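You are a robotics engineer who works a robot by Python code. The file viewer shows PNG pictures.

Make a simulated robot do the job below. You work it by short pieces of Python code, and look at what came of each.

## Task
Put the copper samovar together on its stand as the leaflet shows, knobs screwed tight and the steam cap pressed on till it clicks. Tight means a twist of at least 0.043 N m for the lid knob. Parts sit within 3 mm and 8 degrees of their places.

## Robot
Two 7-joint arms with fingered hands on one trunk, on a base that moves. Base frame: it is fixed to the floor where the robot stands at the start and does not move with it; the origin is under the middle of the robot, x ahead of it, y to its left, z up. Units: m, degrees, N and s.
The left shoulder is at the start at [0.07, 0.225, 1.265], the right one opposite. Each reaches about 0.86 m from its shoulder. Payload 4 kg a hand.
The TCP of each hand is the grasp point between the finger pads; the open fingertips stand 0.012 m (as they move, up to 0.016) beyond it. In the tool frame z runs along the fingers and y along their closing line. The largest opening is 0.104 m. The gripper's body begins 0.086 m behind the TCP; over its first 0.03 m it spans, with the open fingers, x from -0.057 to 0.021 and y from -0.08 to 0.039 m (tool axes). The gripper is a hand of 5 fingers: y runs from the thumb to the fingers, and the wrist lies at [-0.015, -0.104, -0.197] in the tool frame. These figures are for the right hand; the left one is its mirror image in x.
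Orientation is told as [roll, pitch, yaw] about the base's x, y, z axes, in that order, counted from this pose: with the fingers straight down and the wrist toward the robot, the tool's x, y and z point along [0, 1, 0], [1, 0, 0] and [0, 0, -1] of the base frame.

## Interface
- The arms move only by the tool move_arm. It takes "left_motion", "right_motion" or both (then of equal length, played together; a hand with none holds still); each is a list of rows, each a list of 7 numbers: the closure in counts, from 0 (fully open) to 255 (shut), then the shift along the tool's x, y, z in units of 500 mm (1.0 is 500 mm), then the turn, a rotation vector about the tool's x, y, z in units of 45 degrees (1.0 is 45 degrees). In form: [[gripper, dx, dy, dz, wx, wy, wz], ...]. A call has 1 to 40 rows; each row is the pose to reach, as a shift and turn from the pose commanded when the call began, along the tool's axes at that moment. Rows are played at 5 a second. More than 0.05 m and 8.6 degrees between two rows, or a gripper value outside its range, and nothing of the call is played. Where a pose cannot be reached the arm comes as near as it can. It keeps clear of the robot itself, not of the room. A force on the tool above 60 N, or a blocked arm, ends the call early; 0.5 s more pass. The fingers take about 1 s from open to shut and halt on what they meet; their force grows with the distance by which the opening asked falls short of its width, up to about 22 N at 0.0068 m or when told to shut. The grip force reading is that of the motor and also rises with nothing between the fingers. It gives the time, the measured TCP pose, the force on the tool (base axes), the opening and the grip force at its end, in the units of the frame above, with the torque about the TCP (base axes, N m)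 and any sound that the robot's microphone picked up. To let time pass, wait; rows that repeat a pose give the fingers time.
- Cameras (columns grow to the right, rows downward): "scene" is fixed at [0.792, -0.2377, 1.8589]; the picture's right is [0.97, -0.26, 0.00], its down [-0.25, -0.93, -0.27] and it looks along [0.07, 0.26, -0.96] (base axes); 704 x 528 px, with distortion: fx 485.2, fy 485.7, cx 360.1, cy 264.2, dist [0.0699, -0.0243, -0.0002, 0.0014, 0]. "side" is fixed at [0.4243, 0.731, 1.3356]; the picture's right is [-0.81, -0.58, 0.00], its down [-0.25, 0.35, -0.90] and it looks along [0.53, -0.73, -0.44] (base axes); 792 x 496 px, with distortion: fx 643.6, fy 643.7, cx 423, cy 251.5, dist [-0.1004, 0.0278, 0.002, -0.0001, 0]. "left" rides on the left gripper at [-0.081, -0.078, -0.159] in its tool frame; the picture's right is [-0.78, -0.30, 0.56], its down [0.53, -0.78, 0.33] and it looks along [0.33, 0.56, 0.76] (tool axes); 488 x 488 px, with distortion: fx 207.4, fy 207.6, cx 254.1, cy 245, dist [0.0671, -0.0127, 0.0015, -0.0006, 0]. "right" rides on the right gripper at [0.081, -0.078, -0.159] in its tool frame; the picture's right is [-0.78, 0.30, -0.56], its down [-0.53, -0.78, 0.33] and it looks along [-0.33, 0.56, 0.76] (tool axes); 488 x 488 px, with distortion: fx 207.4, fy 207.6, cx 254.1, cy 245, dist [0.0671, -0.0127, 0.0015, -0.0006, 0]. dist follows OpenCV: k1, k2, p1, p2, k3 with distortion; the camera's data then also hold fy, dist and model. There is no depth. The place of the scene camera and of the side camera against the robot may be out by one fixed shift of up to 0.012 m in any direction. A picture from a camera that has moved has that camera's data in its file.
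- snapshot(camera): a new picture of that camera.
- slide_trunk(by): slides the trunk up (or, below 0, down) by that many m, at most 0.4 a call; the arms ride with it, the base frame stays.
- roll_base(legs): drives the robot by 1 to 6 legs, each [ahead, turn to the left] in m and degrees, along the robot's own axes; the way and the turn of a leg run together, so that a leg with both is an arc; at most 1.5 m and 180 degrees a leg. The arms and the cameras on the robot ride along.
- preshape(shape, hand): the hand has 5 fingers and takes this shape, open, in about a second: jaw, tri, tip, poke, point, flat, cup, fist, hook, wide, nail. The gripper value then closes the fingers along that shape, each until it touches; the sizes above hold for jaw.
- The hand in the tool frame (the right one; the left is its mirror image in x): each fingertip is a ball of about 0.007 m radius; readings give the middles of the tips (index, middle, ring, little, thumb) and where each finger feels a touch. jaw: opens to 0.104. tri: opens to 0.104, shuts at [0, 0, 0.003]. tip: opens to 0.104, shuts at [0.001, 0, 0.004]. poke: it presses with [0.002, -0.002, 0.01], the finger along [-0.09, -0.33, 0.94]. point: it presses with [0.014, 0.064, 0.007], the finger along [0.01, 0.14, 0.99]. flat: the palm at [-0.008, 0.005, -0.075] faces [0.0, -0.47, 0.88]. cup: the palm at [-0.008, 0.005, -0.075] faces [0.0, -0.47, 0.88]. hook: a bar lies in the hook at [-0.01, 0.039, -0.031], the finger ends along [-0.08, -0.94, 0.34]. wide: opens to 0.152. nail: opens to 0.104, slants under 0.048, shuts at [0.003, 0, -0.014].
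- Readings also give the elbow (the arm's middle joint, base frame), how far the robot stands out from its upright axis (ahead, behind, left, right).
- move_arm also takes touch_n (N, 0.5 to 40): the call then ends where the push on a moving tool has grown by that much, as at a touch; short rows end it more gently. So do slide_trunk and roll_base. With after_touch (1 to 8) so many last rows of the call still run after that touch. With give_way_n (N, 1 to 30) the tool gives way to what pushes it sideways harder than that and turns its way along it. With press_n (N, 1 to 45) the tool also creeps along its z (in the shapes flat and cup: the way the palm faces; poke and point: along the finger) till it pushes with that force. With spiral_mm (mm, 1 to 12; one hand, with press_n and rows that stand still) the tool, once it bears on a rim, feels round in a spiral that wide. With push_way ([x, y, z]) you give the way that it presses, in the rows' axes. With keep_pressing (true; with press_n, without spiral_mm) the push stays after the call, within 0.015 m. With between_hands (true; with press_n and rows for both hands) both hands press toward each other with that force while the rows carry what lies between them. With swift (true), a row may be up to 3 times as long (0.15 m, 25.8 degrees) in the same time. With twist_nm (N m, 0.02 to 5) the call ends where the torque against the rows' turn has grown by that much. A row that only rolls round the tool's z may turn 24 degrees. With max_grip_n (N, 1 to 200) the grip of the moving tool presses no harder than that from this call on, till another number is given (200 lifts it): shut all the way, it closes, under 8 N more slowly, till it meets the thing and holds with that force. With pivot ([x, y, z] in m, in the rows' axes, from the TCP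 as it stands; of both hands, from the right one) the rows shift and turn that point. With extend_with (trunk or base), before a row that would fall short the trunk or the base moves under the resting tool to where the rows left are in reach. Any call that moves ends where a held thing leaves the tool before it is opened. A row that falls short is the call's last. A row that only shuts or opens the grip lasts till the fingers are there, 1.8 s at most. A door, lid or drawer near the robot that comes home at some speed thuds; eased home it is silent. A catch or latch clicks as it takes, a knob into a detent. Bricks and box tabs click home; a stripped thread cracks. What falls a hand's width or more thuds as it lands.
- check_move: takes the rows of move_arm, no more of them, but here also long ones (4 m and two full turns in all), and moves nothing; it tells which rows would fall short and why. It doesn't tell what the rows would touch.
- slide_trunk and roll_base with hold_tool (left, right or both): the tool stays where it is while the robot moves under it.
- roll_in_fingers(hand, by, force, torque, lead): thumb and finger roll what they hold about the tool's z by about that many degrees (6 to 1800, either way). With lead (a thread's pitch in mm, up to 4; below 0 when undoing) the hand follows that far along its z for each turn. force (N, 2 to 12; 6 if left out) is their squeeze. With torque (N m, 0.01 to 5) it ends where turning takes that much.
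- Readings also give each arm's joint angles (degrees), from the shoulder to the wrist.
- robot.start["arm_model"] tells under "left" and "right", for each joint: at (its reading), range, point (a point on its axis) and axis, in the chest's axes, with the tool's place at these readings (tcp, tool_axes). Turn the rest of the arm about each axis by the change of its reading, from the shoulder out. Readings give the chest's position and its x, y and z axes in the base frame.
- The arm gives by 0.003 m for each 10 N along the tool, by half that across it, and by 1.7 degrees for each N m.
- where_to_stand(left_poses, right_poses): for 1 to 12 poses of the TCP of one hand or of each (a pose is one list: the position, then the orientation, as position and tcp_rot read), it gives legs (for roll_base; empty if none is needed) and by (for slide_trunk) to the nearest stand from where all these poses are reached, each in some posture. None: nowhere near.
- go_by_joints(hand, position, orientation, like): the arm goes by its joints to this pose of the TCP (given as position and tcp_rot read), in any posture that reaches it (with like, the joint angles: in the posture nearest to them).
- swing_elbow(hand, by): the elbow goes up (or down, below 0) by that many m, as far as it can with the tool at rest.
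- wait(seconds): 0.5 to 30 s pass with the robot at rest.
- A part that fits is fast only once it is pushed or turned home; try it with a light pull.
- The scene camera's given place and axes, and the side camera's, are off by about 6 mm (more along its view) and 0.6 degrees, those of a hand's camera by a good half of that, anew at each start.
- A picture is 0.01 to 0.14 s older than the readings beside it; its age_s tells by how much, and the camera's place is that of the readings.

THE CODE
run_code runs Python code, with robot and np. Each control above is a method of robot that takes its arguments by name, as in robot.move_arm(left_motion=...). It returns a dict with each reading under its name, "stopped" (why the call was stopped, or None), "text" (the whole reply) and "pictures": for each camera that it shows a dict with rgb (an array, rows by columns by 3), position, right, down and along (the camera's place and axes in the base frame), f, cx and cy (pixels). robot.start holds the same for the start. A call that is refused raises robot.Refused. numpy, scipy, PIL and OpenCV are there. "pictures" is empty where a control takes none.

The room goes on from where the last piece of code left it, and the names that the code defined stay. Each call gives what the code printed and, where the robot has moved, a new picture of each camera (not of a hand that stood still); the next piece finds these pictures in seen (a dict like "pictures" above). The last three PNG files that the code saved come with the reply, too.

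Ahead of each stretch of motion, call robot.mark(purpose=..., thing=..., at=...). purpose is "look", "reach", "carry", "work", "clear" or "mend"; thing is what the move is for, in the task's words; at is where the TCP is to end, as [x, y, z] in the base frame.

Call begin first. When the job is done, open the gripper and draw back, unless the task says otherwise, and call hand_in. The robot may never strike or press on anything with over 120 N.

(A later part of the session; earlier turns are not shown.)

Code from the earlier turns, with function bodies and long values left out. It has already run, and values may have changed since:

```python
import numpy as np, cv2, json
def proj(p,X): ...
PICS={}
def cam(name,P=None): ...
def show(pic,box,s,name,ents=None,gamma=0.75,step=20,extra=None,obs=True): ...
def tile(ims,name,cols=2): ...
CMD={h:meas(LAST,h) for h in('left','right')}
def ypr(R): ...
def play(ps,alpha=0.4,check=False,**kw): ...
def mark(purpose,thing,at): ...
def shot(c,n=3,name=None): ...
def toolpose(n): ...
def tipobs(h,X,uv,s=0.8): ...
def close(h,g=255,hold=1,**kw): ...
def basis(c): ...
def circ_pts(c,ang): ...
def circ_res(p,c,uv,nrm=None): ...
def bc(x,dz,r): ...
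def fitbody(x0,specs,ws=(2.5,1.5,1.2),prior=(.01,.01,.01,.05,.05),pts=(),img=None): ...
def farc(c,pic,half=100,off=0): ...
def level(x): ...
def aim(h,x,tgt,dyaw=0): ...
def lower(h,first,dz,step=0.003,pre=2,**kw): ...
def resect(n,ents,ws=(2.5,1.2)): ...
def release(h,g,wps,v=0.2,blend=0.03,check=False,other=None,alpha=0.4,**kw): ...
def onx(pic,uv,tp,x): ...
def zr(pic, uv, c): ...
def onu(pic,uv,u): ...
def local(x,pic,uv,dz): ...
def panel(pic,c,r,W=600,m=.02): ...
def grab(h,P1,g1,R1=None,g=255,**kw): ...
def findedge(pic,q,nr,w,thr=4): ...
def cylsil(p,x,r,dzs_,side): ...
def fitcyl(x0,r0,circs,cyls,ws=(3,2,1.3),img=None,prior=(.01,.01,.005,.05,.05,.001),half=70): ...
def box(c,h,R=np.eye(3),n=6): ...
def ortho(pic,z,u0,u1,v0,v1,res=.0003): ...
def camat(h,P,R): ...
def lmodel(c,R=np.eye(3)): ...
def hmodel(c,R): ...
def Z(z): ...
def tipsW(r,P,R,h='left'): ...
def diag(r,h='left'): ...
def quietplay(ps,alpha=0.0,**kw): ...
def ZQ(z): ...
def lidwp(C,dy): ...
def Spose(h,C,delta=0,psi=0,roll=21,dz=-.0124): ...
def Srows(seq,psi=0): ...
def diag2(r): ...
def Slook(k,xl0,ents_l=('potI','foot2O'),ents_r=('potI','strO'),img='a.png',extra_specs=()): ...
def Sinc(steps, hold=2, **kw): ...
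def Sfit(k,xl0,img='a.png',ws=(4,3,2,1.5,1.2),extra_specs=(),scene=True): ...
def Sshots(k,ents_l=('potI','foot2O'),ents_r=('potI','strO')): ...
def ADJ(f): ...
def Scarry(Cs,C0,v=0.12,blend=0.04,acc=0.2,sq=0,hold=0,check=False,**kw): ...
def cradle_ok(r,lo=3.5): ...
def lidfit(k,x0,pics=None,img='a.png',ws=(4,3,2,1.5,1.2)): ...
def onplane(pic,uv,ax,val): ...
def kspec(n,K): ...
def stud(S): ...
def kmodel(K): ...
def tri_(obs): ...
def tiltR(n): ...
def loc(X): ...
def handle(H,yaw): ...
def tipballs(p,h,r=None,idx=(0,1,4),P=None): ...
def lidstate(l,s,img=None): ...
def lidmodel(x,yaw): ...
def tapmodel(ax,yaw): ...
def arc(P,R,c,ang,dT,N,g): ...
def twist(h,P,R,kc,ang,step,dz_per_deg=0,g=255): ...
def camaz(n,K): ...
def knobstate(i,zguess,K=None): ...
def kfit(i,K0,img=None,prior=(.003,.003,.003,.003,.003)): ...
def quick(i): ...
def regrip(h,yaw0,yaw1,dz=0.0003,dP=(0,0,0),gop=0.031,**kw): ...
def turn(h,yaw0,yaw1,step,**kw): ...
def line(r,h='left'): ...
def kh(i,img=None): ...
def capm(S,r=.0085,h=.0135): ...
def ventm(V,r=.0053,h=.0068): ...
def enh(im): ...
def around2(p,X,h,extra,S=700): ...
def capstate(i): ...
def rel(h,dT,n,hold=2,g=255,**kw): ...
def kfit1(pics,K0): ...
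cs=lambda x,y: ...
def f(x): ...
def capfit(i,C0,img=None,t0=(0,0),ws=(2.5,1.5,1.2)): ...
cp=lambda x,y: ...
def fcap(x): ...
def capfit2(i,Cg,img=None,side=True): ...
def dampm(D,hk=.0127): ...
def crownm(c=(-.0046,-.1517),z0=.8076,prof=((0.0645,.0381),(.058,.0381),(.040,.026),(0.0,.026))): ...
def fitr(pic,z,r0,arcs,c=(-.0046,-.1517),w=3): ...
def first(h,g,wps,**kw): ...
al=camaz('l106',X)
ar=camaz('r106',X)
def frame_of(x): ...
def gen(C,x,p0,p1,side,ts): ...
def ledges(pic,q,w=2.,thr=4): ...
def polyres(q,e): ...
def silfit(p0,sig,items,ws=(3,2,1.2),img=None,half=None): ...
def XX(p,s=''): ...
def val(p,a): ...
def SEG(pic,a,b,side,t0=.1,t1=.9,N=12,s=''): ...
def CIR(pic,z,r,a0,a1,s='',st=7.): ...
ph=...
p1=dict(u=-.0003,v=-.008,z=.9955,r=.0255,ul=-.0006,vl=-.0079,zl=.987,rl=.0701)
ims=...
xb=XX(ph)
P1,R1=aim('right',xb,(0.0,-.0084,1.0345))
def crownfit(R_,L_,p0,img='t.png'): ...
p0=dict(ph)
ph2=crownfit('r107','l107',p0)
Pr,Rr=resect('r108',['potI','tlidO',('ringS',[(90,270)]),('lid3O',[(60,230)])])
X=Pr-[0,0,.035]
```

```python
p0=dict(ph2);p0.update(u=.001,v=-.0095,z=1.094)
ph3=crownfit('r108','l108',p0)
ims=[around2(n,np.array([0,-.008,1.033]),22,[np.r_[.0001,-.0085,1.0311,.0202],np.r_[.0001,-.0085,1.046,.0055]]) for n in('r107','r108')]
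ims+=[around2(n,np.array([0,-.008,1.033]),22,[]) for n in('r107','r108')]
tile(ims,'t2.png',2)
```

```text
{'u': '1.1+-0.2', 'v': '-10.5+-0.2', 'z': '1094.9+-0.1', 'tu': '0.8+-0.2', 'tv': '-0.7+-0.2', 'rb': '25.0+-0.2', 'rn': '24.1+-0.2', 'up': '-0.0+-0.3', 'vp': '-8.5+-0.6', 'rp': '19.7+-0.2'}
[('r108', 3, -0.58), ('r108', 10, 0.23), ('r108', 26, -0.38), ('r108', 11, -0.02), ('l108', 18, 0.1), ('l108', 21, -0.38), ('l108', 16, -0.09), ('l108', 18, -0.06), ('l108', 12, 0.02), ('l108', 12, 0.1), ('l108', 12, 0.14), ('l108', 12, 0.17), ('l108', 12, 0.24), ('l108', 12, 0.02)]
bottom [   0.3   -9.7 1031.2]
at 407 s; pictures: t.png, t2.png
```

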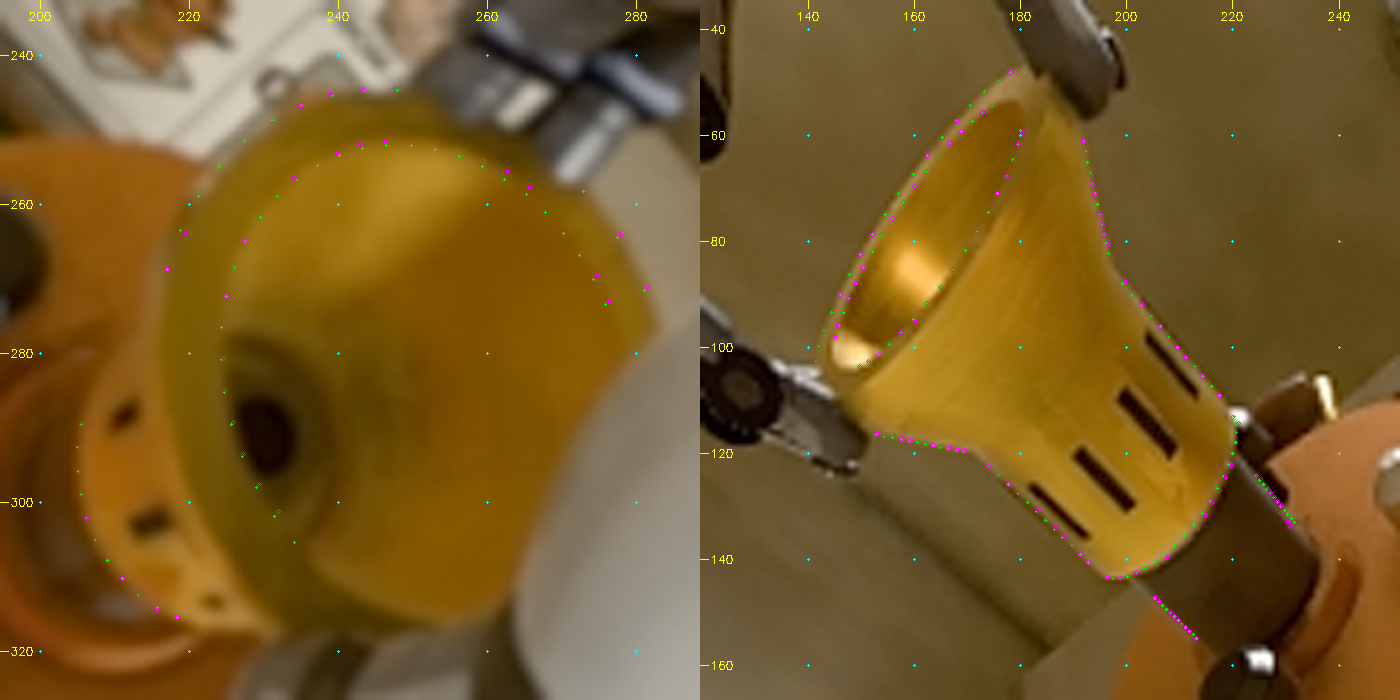

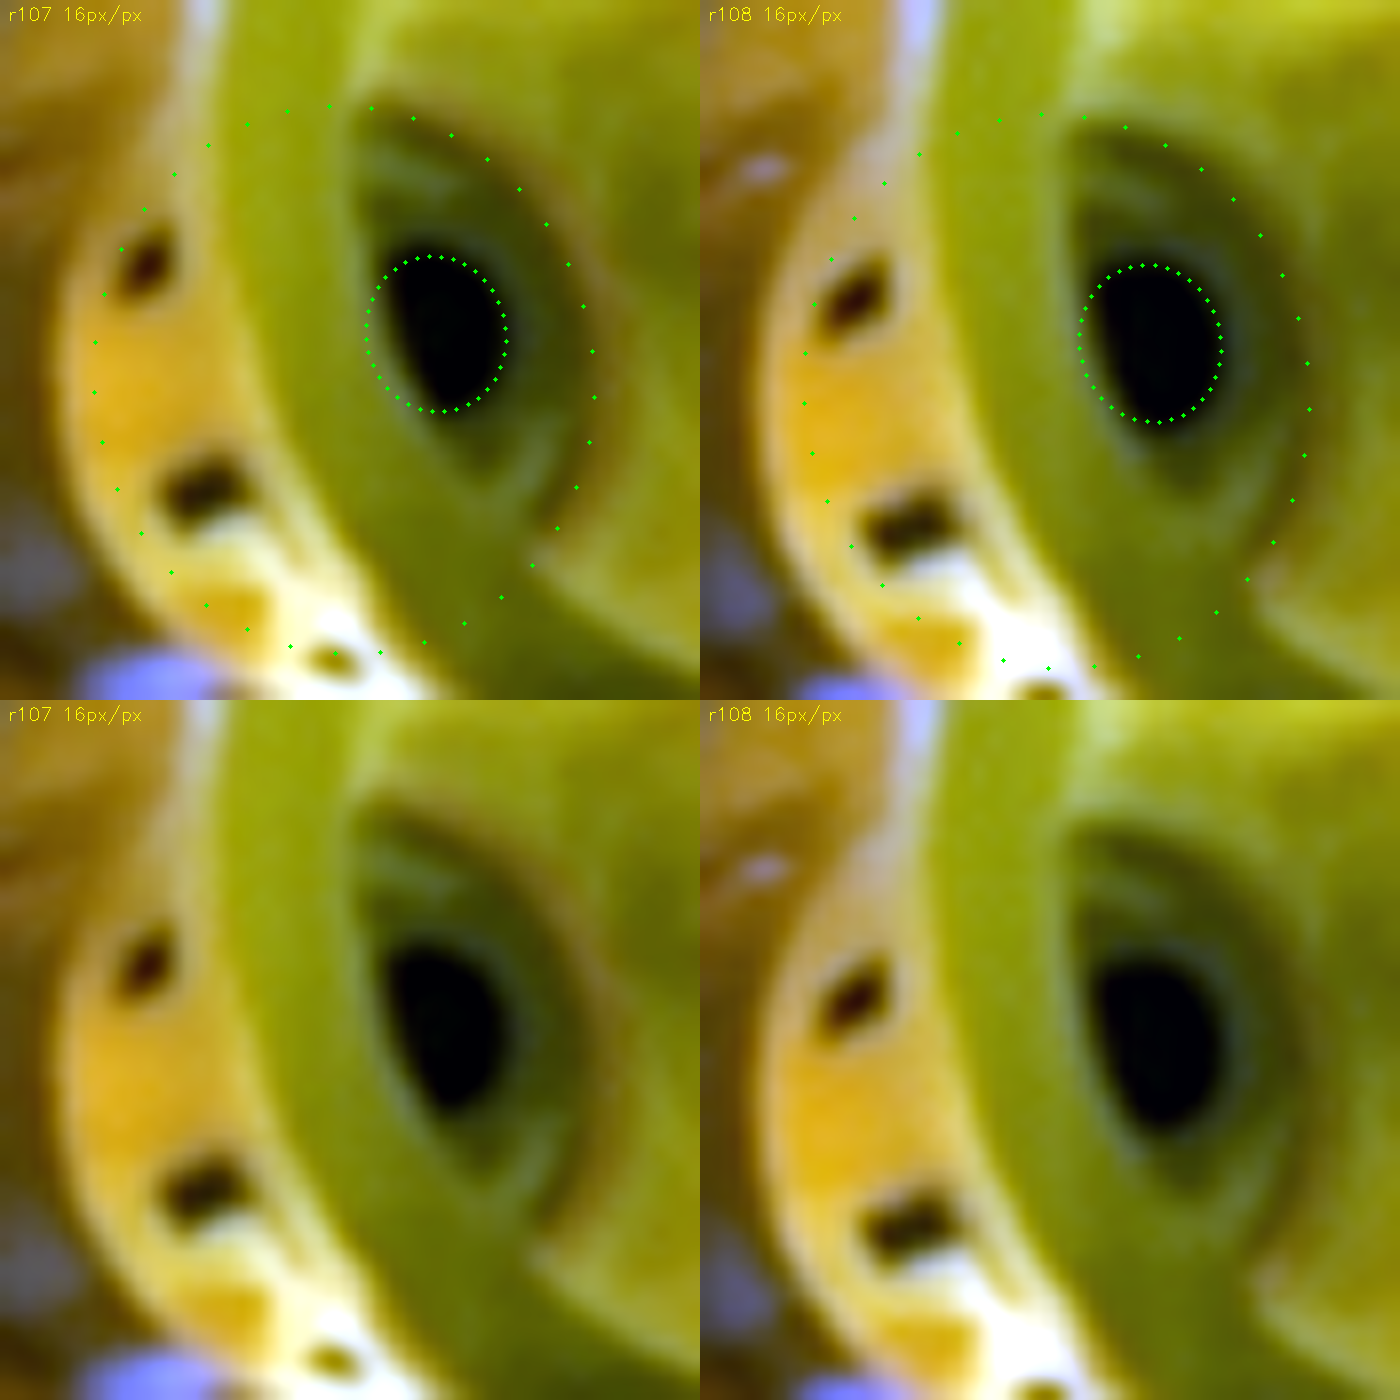

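```python
CMD['right']=(Pr,Rr)
xb=XX(ph3);xb[:3]=bc(xb,ph3['H'],0)[:3];xb[3:]*=0.6
P1,R1=aim('right',xb,(0.0,-.0082,1.0316))
print(P1*1e3,ypr(R1))
r=lower('right',(P1,R1),.044,step=.003,pre=2,touch_n=2.5)
shot('right',3,'r109');shot('left',3,'l109')
Pr,Rr=resect('r109',['potI','tlidO',('ringS',[(90,270)]),('lid3O',[(60,230)])])
Pl,Rl=resect('l109',['potI','strO','strI','ringS',('lid3O',[(60,200)])])
X=Pr-[0,0,.035]
tile([around2('l109',X,55,[]),around2('r109',X,60,[])],'t.png',2)
```

```text
[  -1.6057   -7.4969 1096.952 ] [19.8629 -0.4554  2.9873]
right miss mm [-0.5  1.2 44.3] deg [0.05 0.18 0.04]
t 410.8 stopped: stopped in row 4 (right hand): the force on the tool changed by as much as was asked; the commanded pose now lies on the row's line, as far along as the tool got
   right_touch: [[0.008, 0.0358, 0.0036], [-0.0087, 0.0372, 0.0044], -, -, [-0.0007, -0.0373, 0.0028]]
   right joints allow a turn about the tool's z of: [160.0, -190.0]
   stopped in row 4 (right hand): the force on the tool changed by as much as was asked; the commanded pose now lies on the row's line, as far along as the tool got
right P [  -2.1   -6.3 1097.3] ypr [19.9 -0.3  3.1] F [0.4 0.9 0. ] M [ 0.04 -0.06 -0.01] open 0.0668 grip 14.2 tri q [56.0, 19.3, -40.9, 106.9, 39.1, -98.4, 35.0]
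r109 tool [  -2.6   -6.6 1096.6] [19.9  -0.42  3.1 ] corr [ 0.6 -0.7 -0.1]
l109 tool [-15.3 207.1 998.5] [-79.97   0.45  -0.45] corr [-0.6  0.1  0.4]
at 411 s; pictures: scene, side, t.png
```

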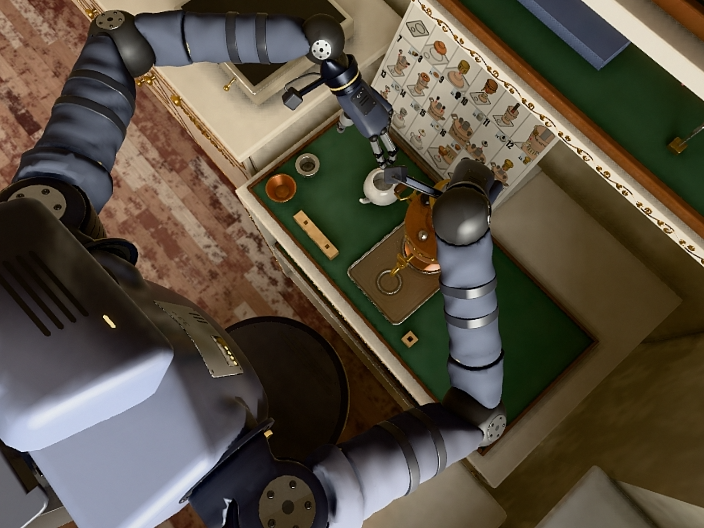

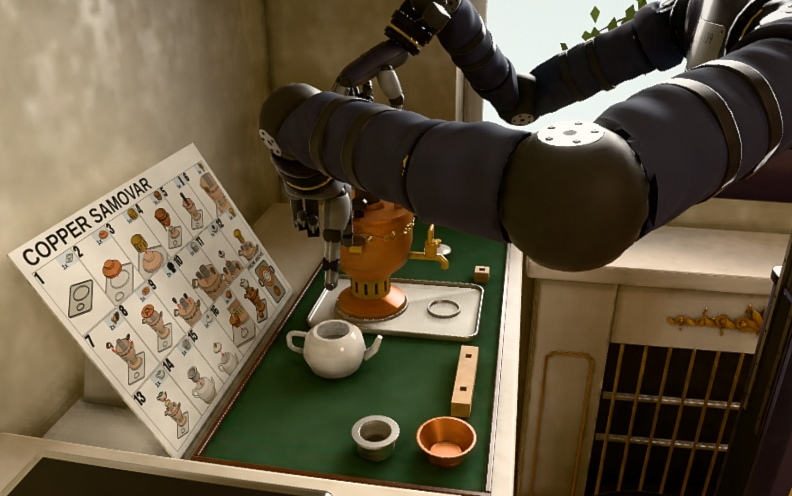

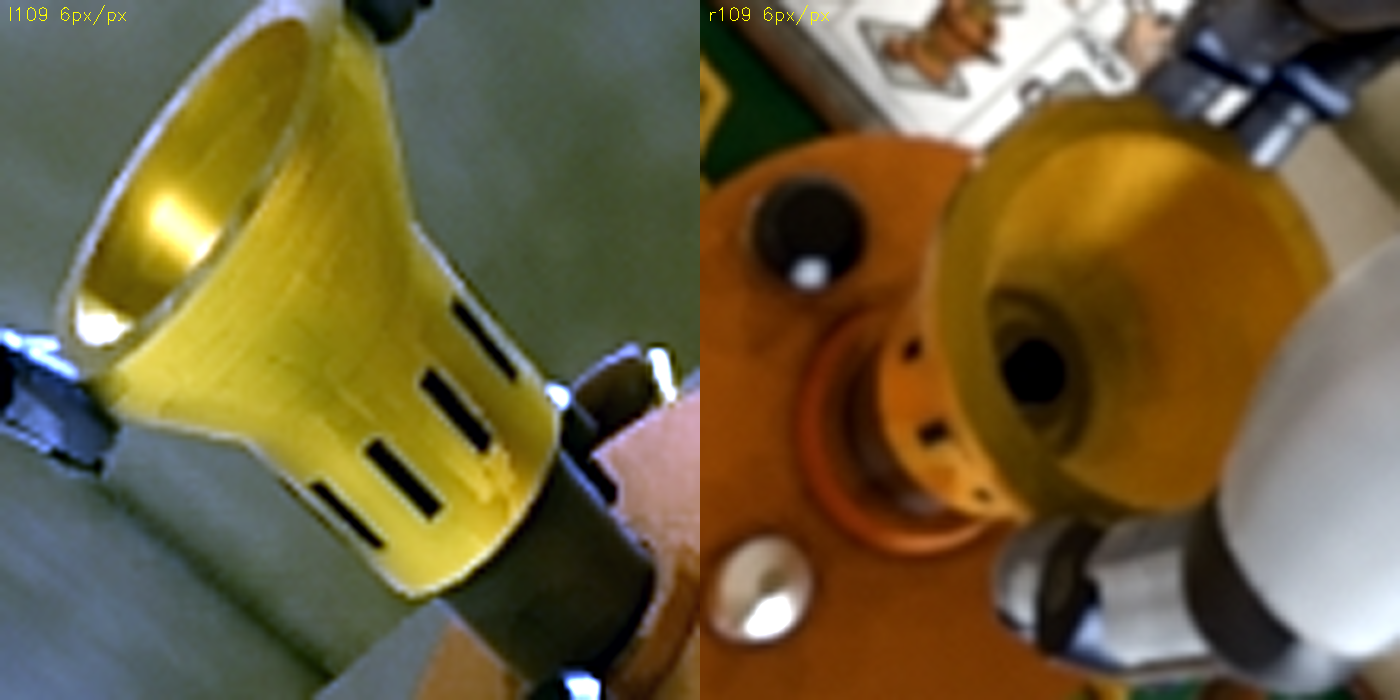

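```python
p0=dict(ph3);p0.update(u=-.0008,v=-.0075,z=1.0948)
ph4=crownfit('r109','l109',p0)
def bore(p,r=.0207): return bc(XX(p),p['H'],r)
ims=[around2(n,np.array([0,-.008,1.033]),22,[np.r_[.0001,-.0085,1.0311,.0202],np.r_[.0001,-.0085,1.046,.0055]]) for n in('r109',)]
ims+=[around2('r109',np.array([0,-.008,1.033]),22,[bore(ph4)]),around2('r109',np.array([0,-.008,1.033]),22,[]),around2('l109',np.array([0,-.008,1.028]),24,[])]
tile(ims,'t2.png',2)
```

```text
{'u': '-1.1+-0.2', 'v': '-6.9+-0.2', 'z': '1095.0+-0.1', 'tu': '-0.0+-0.2', 'tv': '0.3+-0.2', 'rb': '24.9+-0.2', 'rn': '24.0+-0.2', 'up': '-0.1+-0.3', 'vp': '-8.5+-0.6', 'rp': '19.7+-0.2'}
[('r109', 3, -0.66), ('r109', 9, -0.46), ('r109', 26, -0.08), ('r109', 11, 0.03), ('l109', 18, 0.2), ('l109', 21, -0.04), ('l109', 17, -0.1), ('l109', 18, -0.06), ('l109', 12, 0.06), ('l109', 12, 0.12), ('l109', 12, 0.15), ('l109', 12, 0.19), ('l109', 12, 0.23), ('l109', 12, -0.0)]
bottom [  -1.    -7.2 1031.3]
at 411 s; pictures: t.png, t2.png
```

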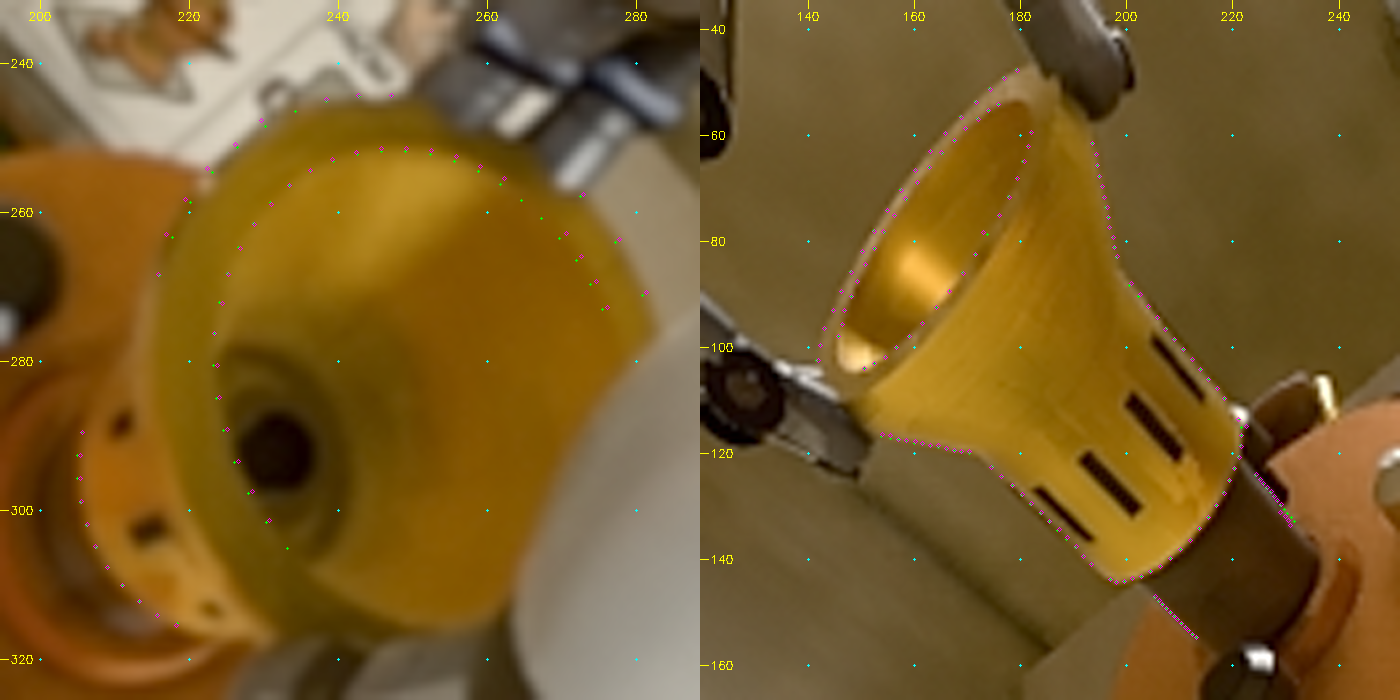

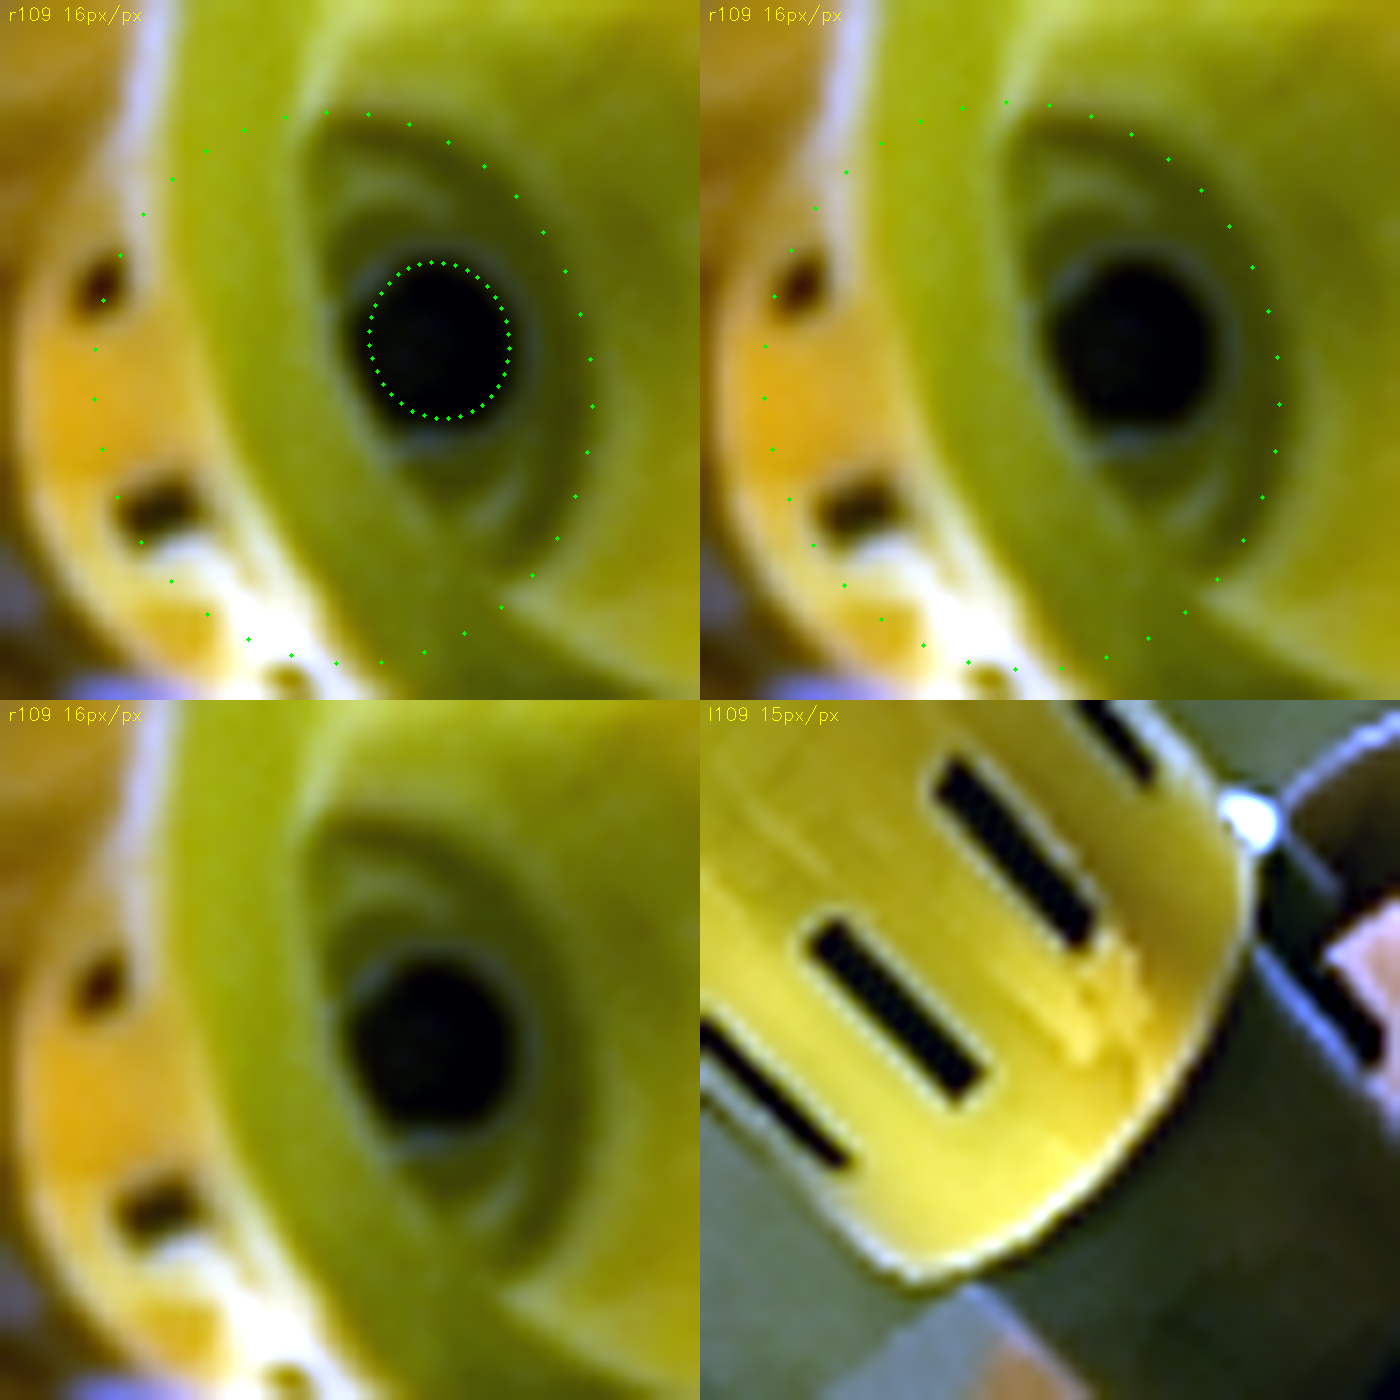

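```python
CMD['right']=(Pr,Rr)
d=np.array([.0011,-.0013,0])
ps=[(Pr+d*f-[0,0,z],Rr,255) for f,z in((.35,0),(.7,.0002),(1,.0005),(1,.001),(1,.002),(1,.004))]
ps+=[(Pr+d-[0,0,.004+.003*k],Rr,255) for k in range(1,15)]
r=play({'right':ps},touch_n=3)
shot('right',3,'r110');shot('left',3,'l110')
Pr,Rr=resect('r110',['potI','tlidO',('ringS',[(90,270)]),('lid3O',[(60,230)])])
Pl,Rl=resect('l110',['potI','strO','strI','ringS',('lid3O',[(60,200)])])
X=Pr-[0,0,.035]
tile([around2('l110',X,55,[]),around2('r110',X,60,[])],'t.png',2)
```

```text
right miss mm [0.  1.3 9.9] deg [-0.04  0.11  0.  ]
t 417.3 stopped: stopped in row 19 (right hand): the force on the tool changed by as much as was asked; the commanded pose now lies on the row's line, as far along as the tool got
   right_touch: [[0.0081, 0.0361, 0.0041], [-0.0082, 0.037, 0.0038], -, -, [-0.0004, -0.037, 0.0034]]
   right joints allow a turn about the tool's z of: [40.0, -190.0]
   stopped in row 19 (right hand): the force on the tool changed by as much as was asked; the commanded pose now lies on the row's line, as far along as the tool got
right P [  -1.5   -6.6 1060.5] ypr [19.9 -0.3  3.1] F [-0.3  0.4  1.5] M [ 0.   -0.02  0.  ] open 0.0674 grip 13.8 tri q [51.7, 20.6, -42.2, 106.9, 36.5, -94.0, 34.4]
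r110 tool [  -1.6   -8.1 1059.5] [19.83 -0.39  3.06] corr [ 0.2 -1.3 -0.5]
l110 tool [-15.4 207.1 998.4] [-79.98   0.44  -0.4 ] corr [-0.8  0.1  0.3]
at 417 s; pictures: scene, right, side, t.png
```

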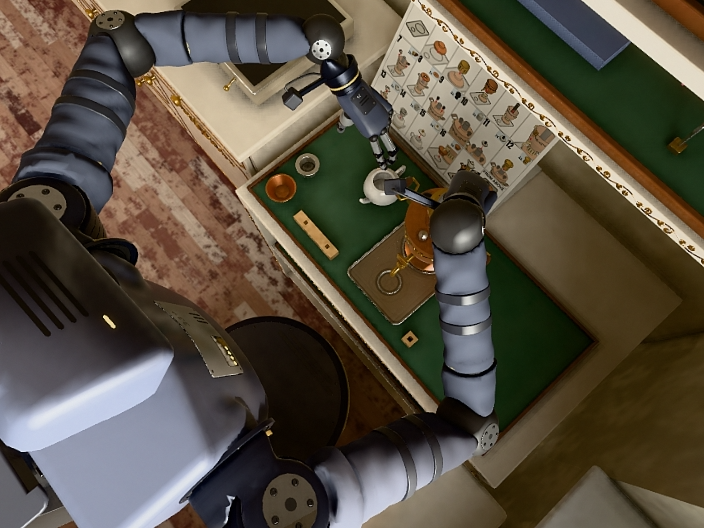

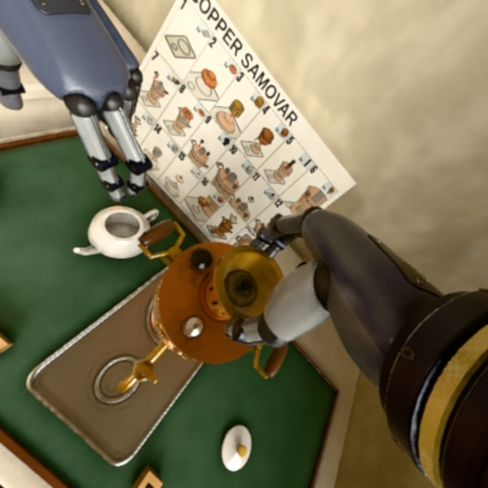

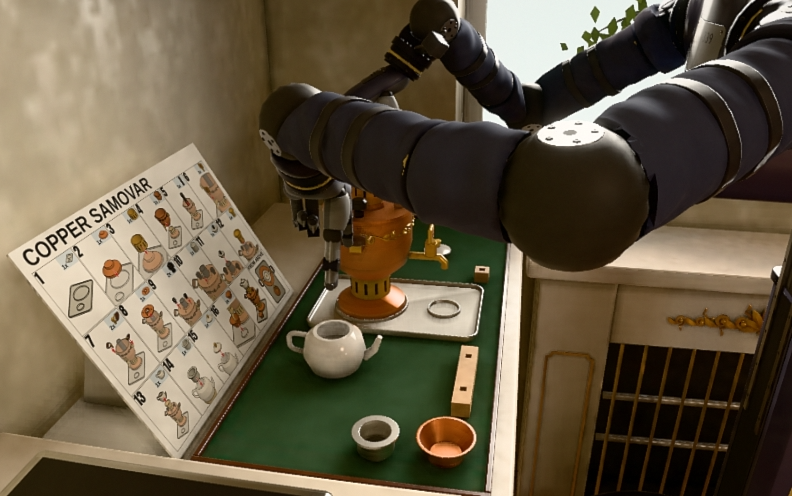

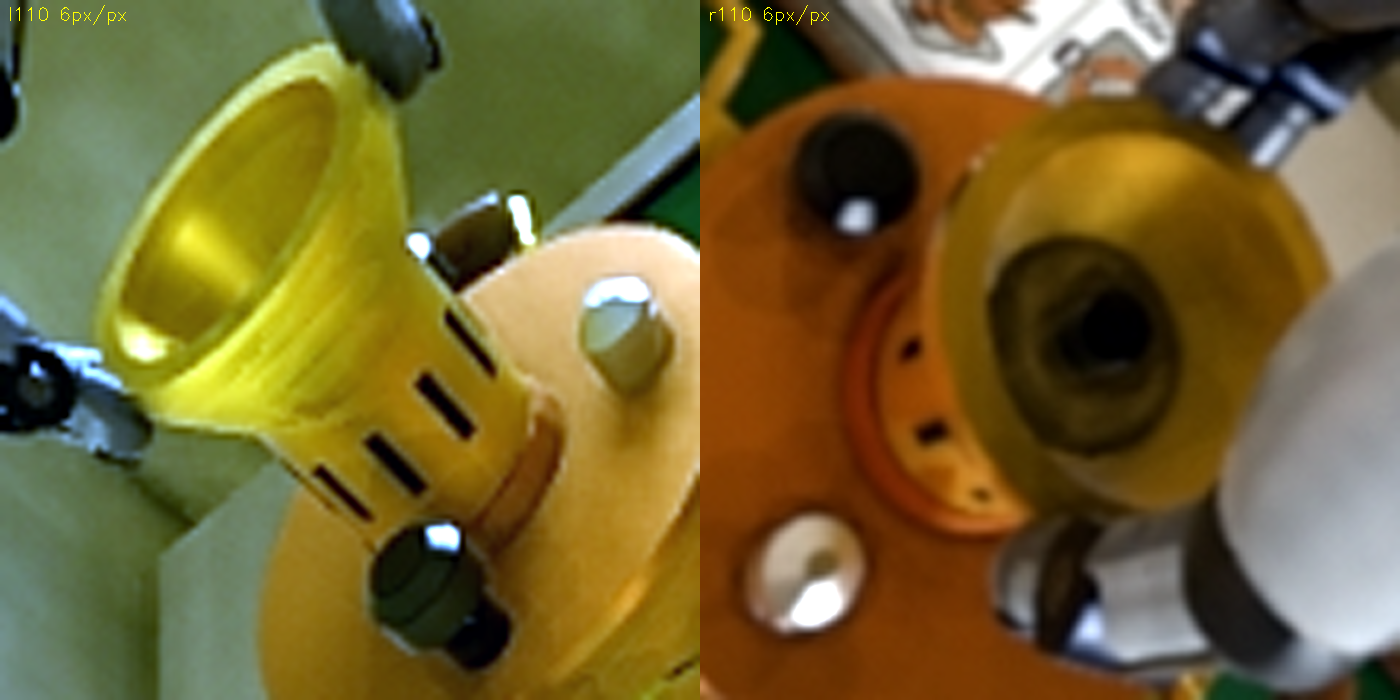

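```python
p0=dict(ph4);p0.update(u=0,v=-.0084,z=1.0585,tu=0,tv=0)
R_,L_='r110','l110'
it=[CIR(R_,0,'R',-25,0),CIR(R_,0,'R',50,120),CIR(R_,0,'Ri',-25,180),CIR(L_,0,'R',al+115,al+245),CIR(L_,0,'Ri',al-175,al+175)]
for sd in (1,-1): it+=[SEG(L_,('zn','rn'),('H','rb'),sd,.1,.7),SEG(L_,('zb','R'),('zn','rn'),sd,.15,.85)]
ph5=silfit(p0,dict(u=.004,v=.004,z=.004,tu=.05,tv=.05),it,img='t.png');print((bc(XX(ph5),ph5['H'],0)[:3]*1e3).round(1))
cs=[np.r_[-.0003,-.0083,.995,.0255],np.r_[-.0003,-.0083,.995,.020]]
tile([show('r103',(0,20,180,200),4,None,ents=[],extra=cs),around2('l110',np.array([0,-.008,.997]),24,[cs[0]])],'t2.png',2)
```

```text
{'u': '-0.4+-0.1', 'v': '-8.6+-0.2', 'z': '1058.3+-0.1', 'tu': '0.1+-0.3', 'tv': '-0.4+-0.2'}
[('r110', 3, -0.55), ('r110', 10, 0.22), ('r110', 28, -0.28), ('l110', 18, 0.15), ('l110', 49, -0.08), ('l110', 11, 0.44), ('l110', 12, 0.02), ('l110', 12, -0.33), ('l110', 12, 0.12)]
[ -0.6  -8.2 994.6]
at 417 s; pictures: t.png, t2.png
```

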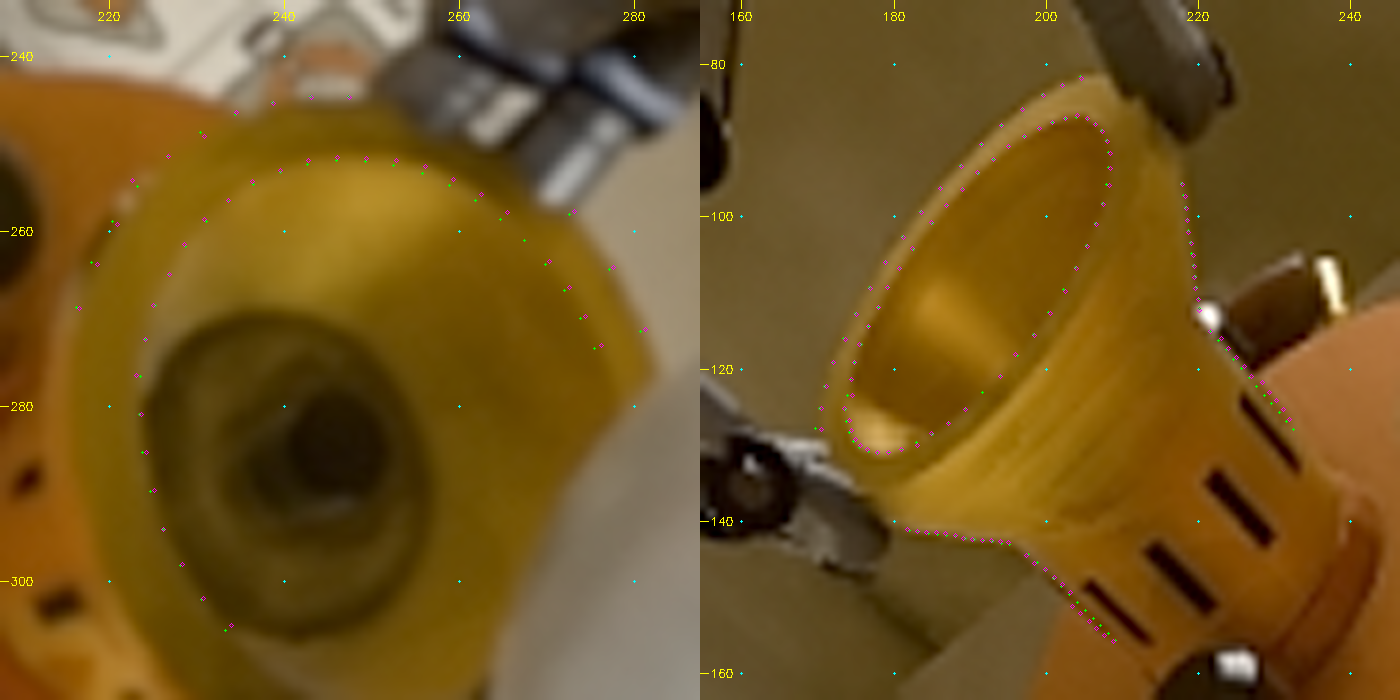

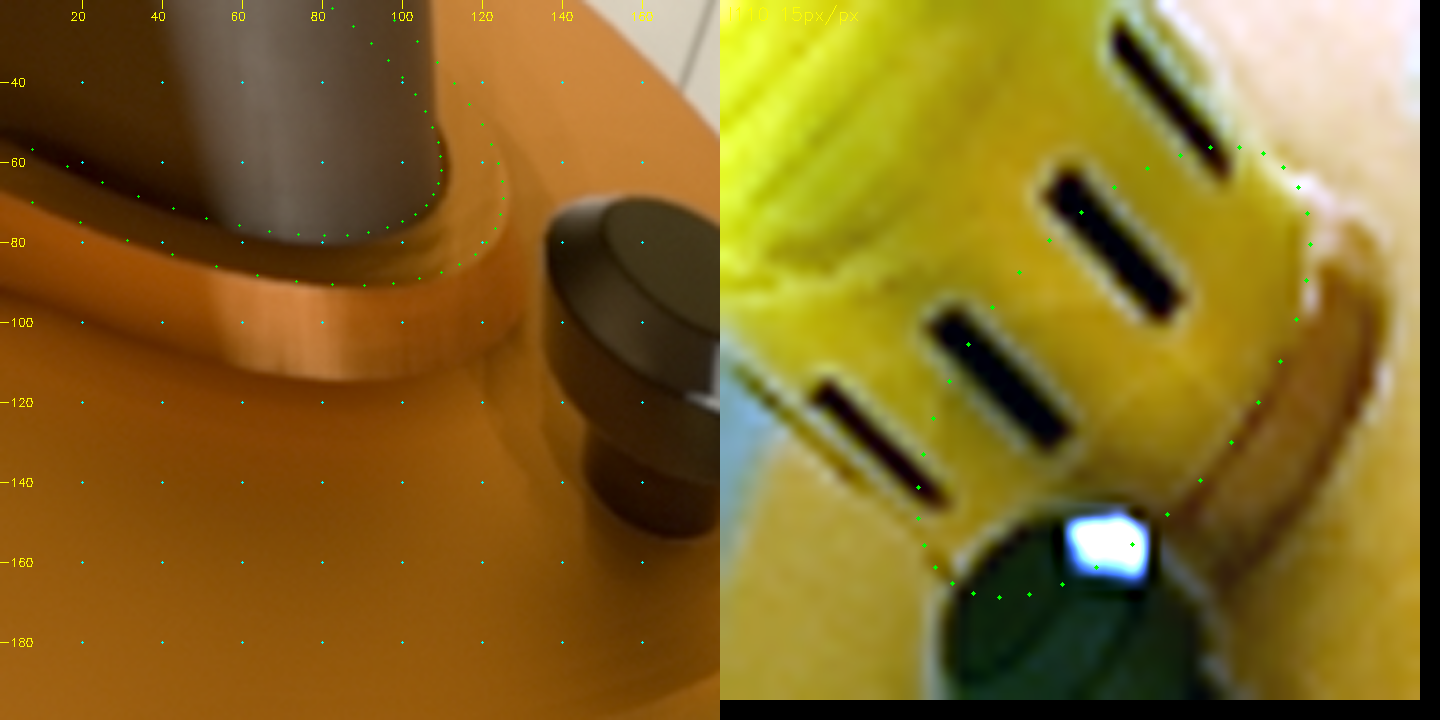

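```python
X=np.array([.0106,.1665,.84]);good=[]
for n in PICS:
    try:
        p=cam(n);q=proj(p,X);d=np.linalg.norm(p['position']-X);H,W=PICS[n]['rgb'].shape[:2]
        if 50<q[0]<W-50 and 50<q[1]<H-50 and (X-p['position'])@p['along']>0:
            el=np.degrees(np.arcsin((p['position'][2]-X[2])/d));good.append((float(round(d/p['f']*1e3,2)),n,round(el),round(camaz(n,X))))
    except Exception as e: pass
print(sorted(good)[:90])
tile([around2('s102',X,56,[]),around2('l110',X,48,[]),around2('r110',X,50,[]),around2('c103',X,36,[])],'t.png',2)
```

```text
[(0.6, 'l78', 75, -169), (0.61, 'l77', 75, -166), (0.71, 'l76', 77, -174), (0.97, 'r4', 54, -141), (1.05, 'l57', 43, -145), (1.08, 'r3', 56, -135), (1.12, 'l36', 35, 117), (1.13, 'l35', 36, 117), (1.15, 'l28', 40, 118), (1.15, 'l32', 37, 117), (1.15, 'l33', 37, 117), (1.15, 'l34', 37, 118), (1.15, 'l37', 37, 117), (1.16, 'l29', 38, 117), (1.17, 'l38', 38, 117), (1.17, 'r6', 58, -136), (1.18, 'l39', 40, 117), (1.18, 'l56', 49, -145), (1.19, 'l30', 41, 117), (1.2, 'l31', 40, 117), (1.23, 'l41', 33, 125), (1.24, 'l27', 44, 117), (1.28, 'l40', 37, 125), (1.29, 'l42', 37, 125), (1.33, 'l68', 39, -163), (1.33, 'r21', 41, 164), (1.36, 'l24', 45, -171), (1.43, 'r20', 45, 164), (1.43, 's10', 34, 109), (1.43, 's102', 34, 109), (1.43, 's106', 34, 109), (1.43, 's11', 34, 109), (1.43, 's12', 34, 109), (1.43, 's13', 34, 109), (1.43, 's14', 34, 109), (1.43, 's15', 34, 109), (1.43, 's16', 34, 109), (1.43, 's17', 34, 109), (1.43, 's18', 34, 109), (1.43, 's19', 34, 109), (1.43, 's20', 34, 109), (1.43, 's22', 34, 109), (1.43, 's24', 34, 109), (1.43, 's25', 34, 109), (1.43, 's26', 34, 109), (1.43, 's27', 34, 109), (1.43, 's28', 34, 109), (1.43, 's29', 34, 109), (1.43, 's3', 34, 109), (1.43, 's30', 34, 109), (1.43, 's31', 34, 109), (1.43,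 's32', 34, 109), (1.43, 's33', 34, 109), (1.43, 's34', 34, 109), (1.43, 's35', 34, 109), (1.43, 's36', 34, 109), (1.43, 's37', 34, 109), (1.43, 's38', 34, 109), (1.43, 's39', 34, 109), (1.43, 's4', 34, 109), (1.43, 's40', 34, 109), (1.43, 's41', 34, 109), (1.43, 's42', 34, 109), (1.43, 's43', 34, 109), (1.43, 's44', 34, 109), (1.43, 's45', 34, 109), (1.43, 's46', 34, 109), (1.43, 's47', 34, 109), (1.43, 's48', 34, 109), (1.43, 's49', 34, 109), (1.43, 's5', 34, 109), (1.43, 's50', 34, 109), (1.43, 's51', 34, 109), (1.43, 's52', 34, 109), (1.43, 's53', 34, 109), (1.43, 's54', 34, 109), (1.43, 's55', 34, 109), (1.43, 's56', 34, 109), (1.43, 's58', 34, 109), (1.43, 's59', 34, 109), (1.43, 's6', 34, 109), (1.43, 's60', 34, 109), (1.43, 's61', 34, 109), (1.43, 's62', 34, 109), (1.43, 's63', 34, 109), (1.43, 's64', 34, 109), (1.43, 's65', 34, 109), (1.43, 's66', 34, 109), (1.43, 's67', 34, 109), (1.43, 's68', 34, 109)]
at 417 s; pictures: t.png
```

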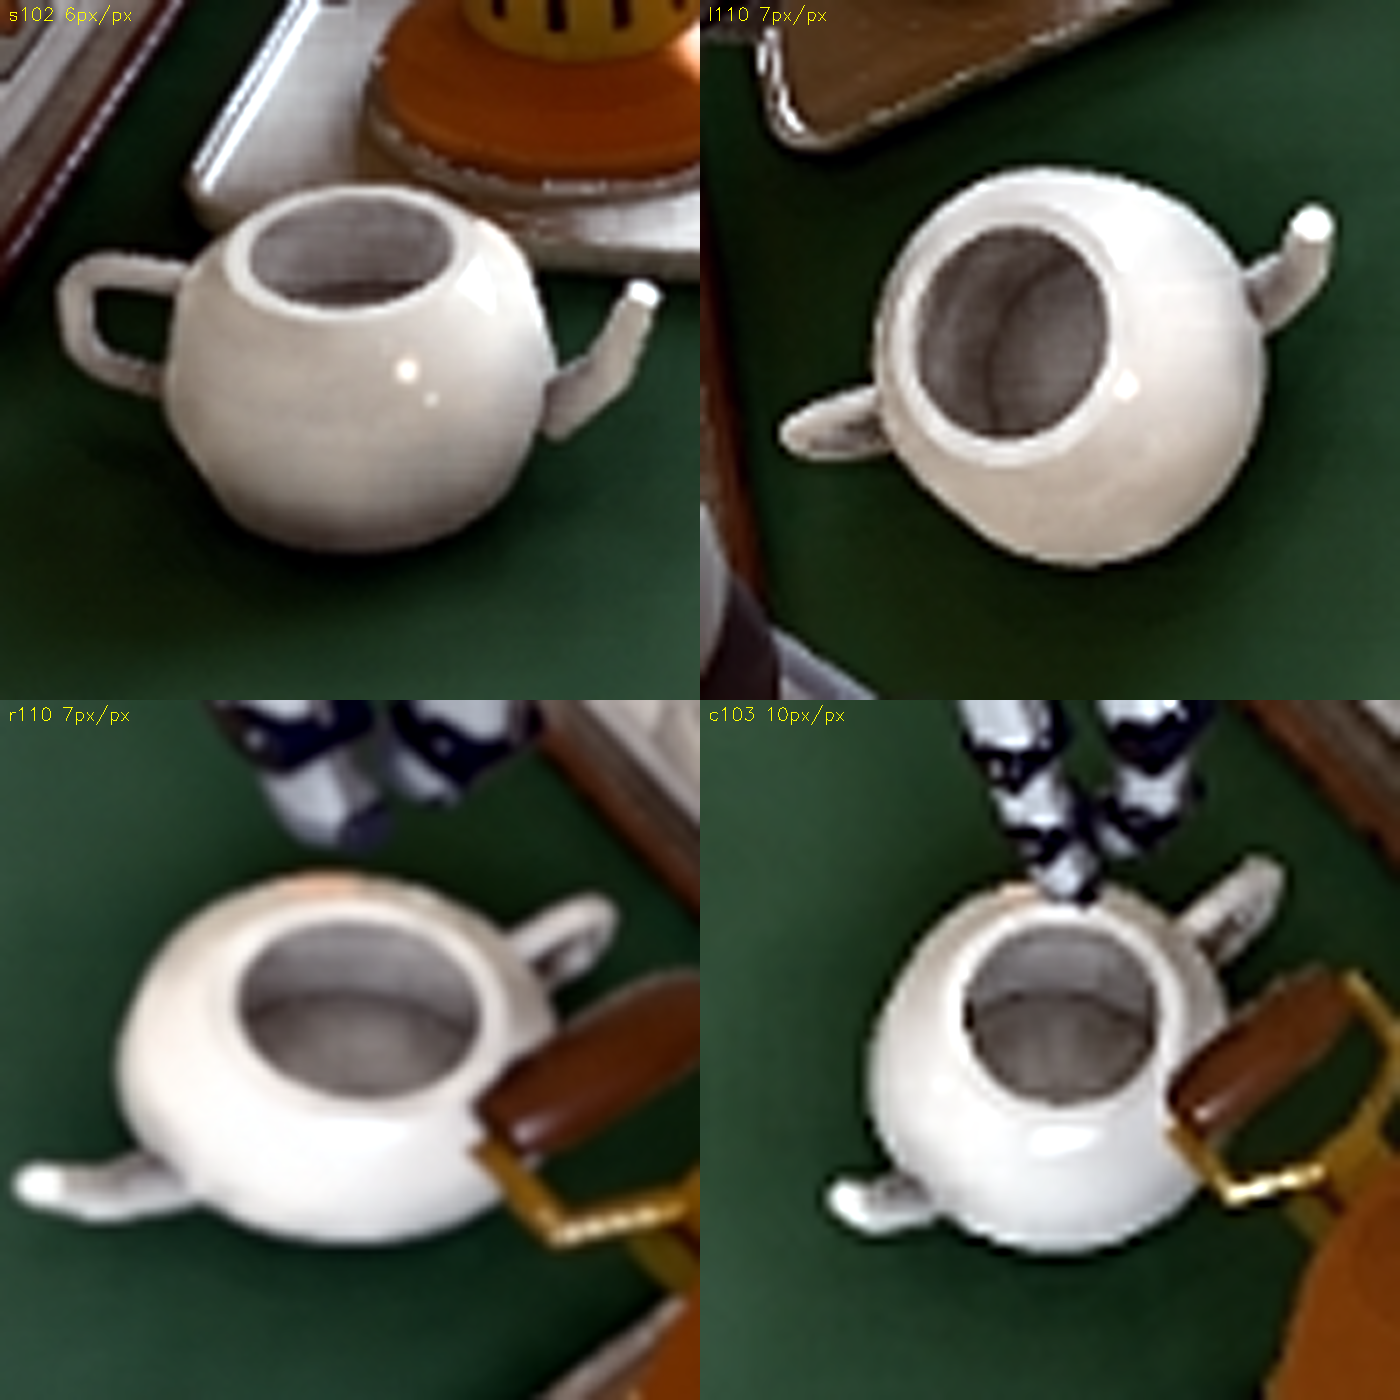

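```python
def potm(c=(.0106,.1665),top=.8673,prof=((0,.027),(-.010,.039),(-.036,.044),(-.054,.036))):
    return [np.r_[c,top+dz,r] for dz,r in prof]
tile([around2(n,X,h,[]) for n,h in(('l36',70),('l57',70),('l41',65),('l68',60))],'t.png',2)
tile([around2(n,X,h,[]) for n,h in(('r21',55),('l24',60),('l77',115),('r4',70))],'t2.png',2)
```

```text
Traceback (most recent call last):
  File "code248", line 4, in <module>
    tile([around2(n,X,h,[]) for n,h in(('r21',55),('l24',60),('l77',115),('r4',70))],'t2.png',2)
          ~~~~~~~^^^^^^^^^^
  File "code183", line 5, in around2
    im=cv2.resize(np.clip(PICS[p]['rgb'][v-h:v+h,u-h:u+h],0,255).astype(np.float32),(S,S),interpolation=cv2.INTER_CUBIC)
cv2.error: OpenCV(4.12.0) /io/opencv/modules/imgproc/src/resize.cpp:4208: error: (-215:Assertion failed) !ssize.empty() in function 'resize'
at 417 s; pictures: t.png
```

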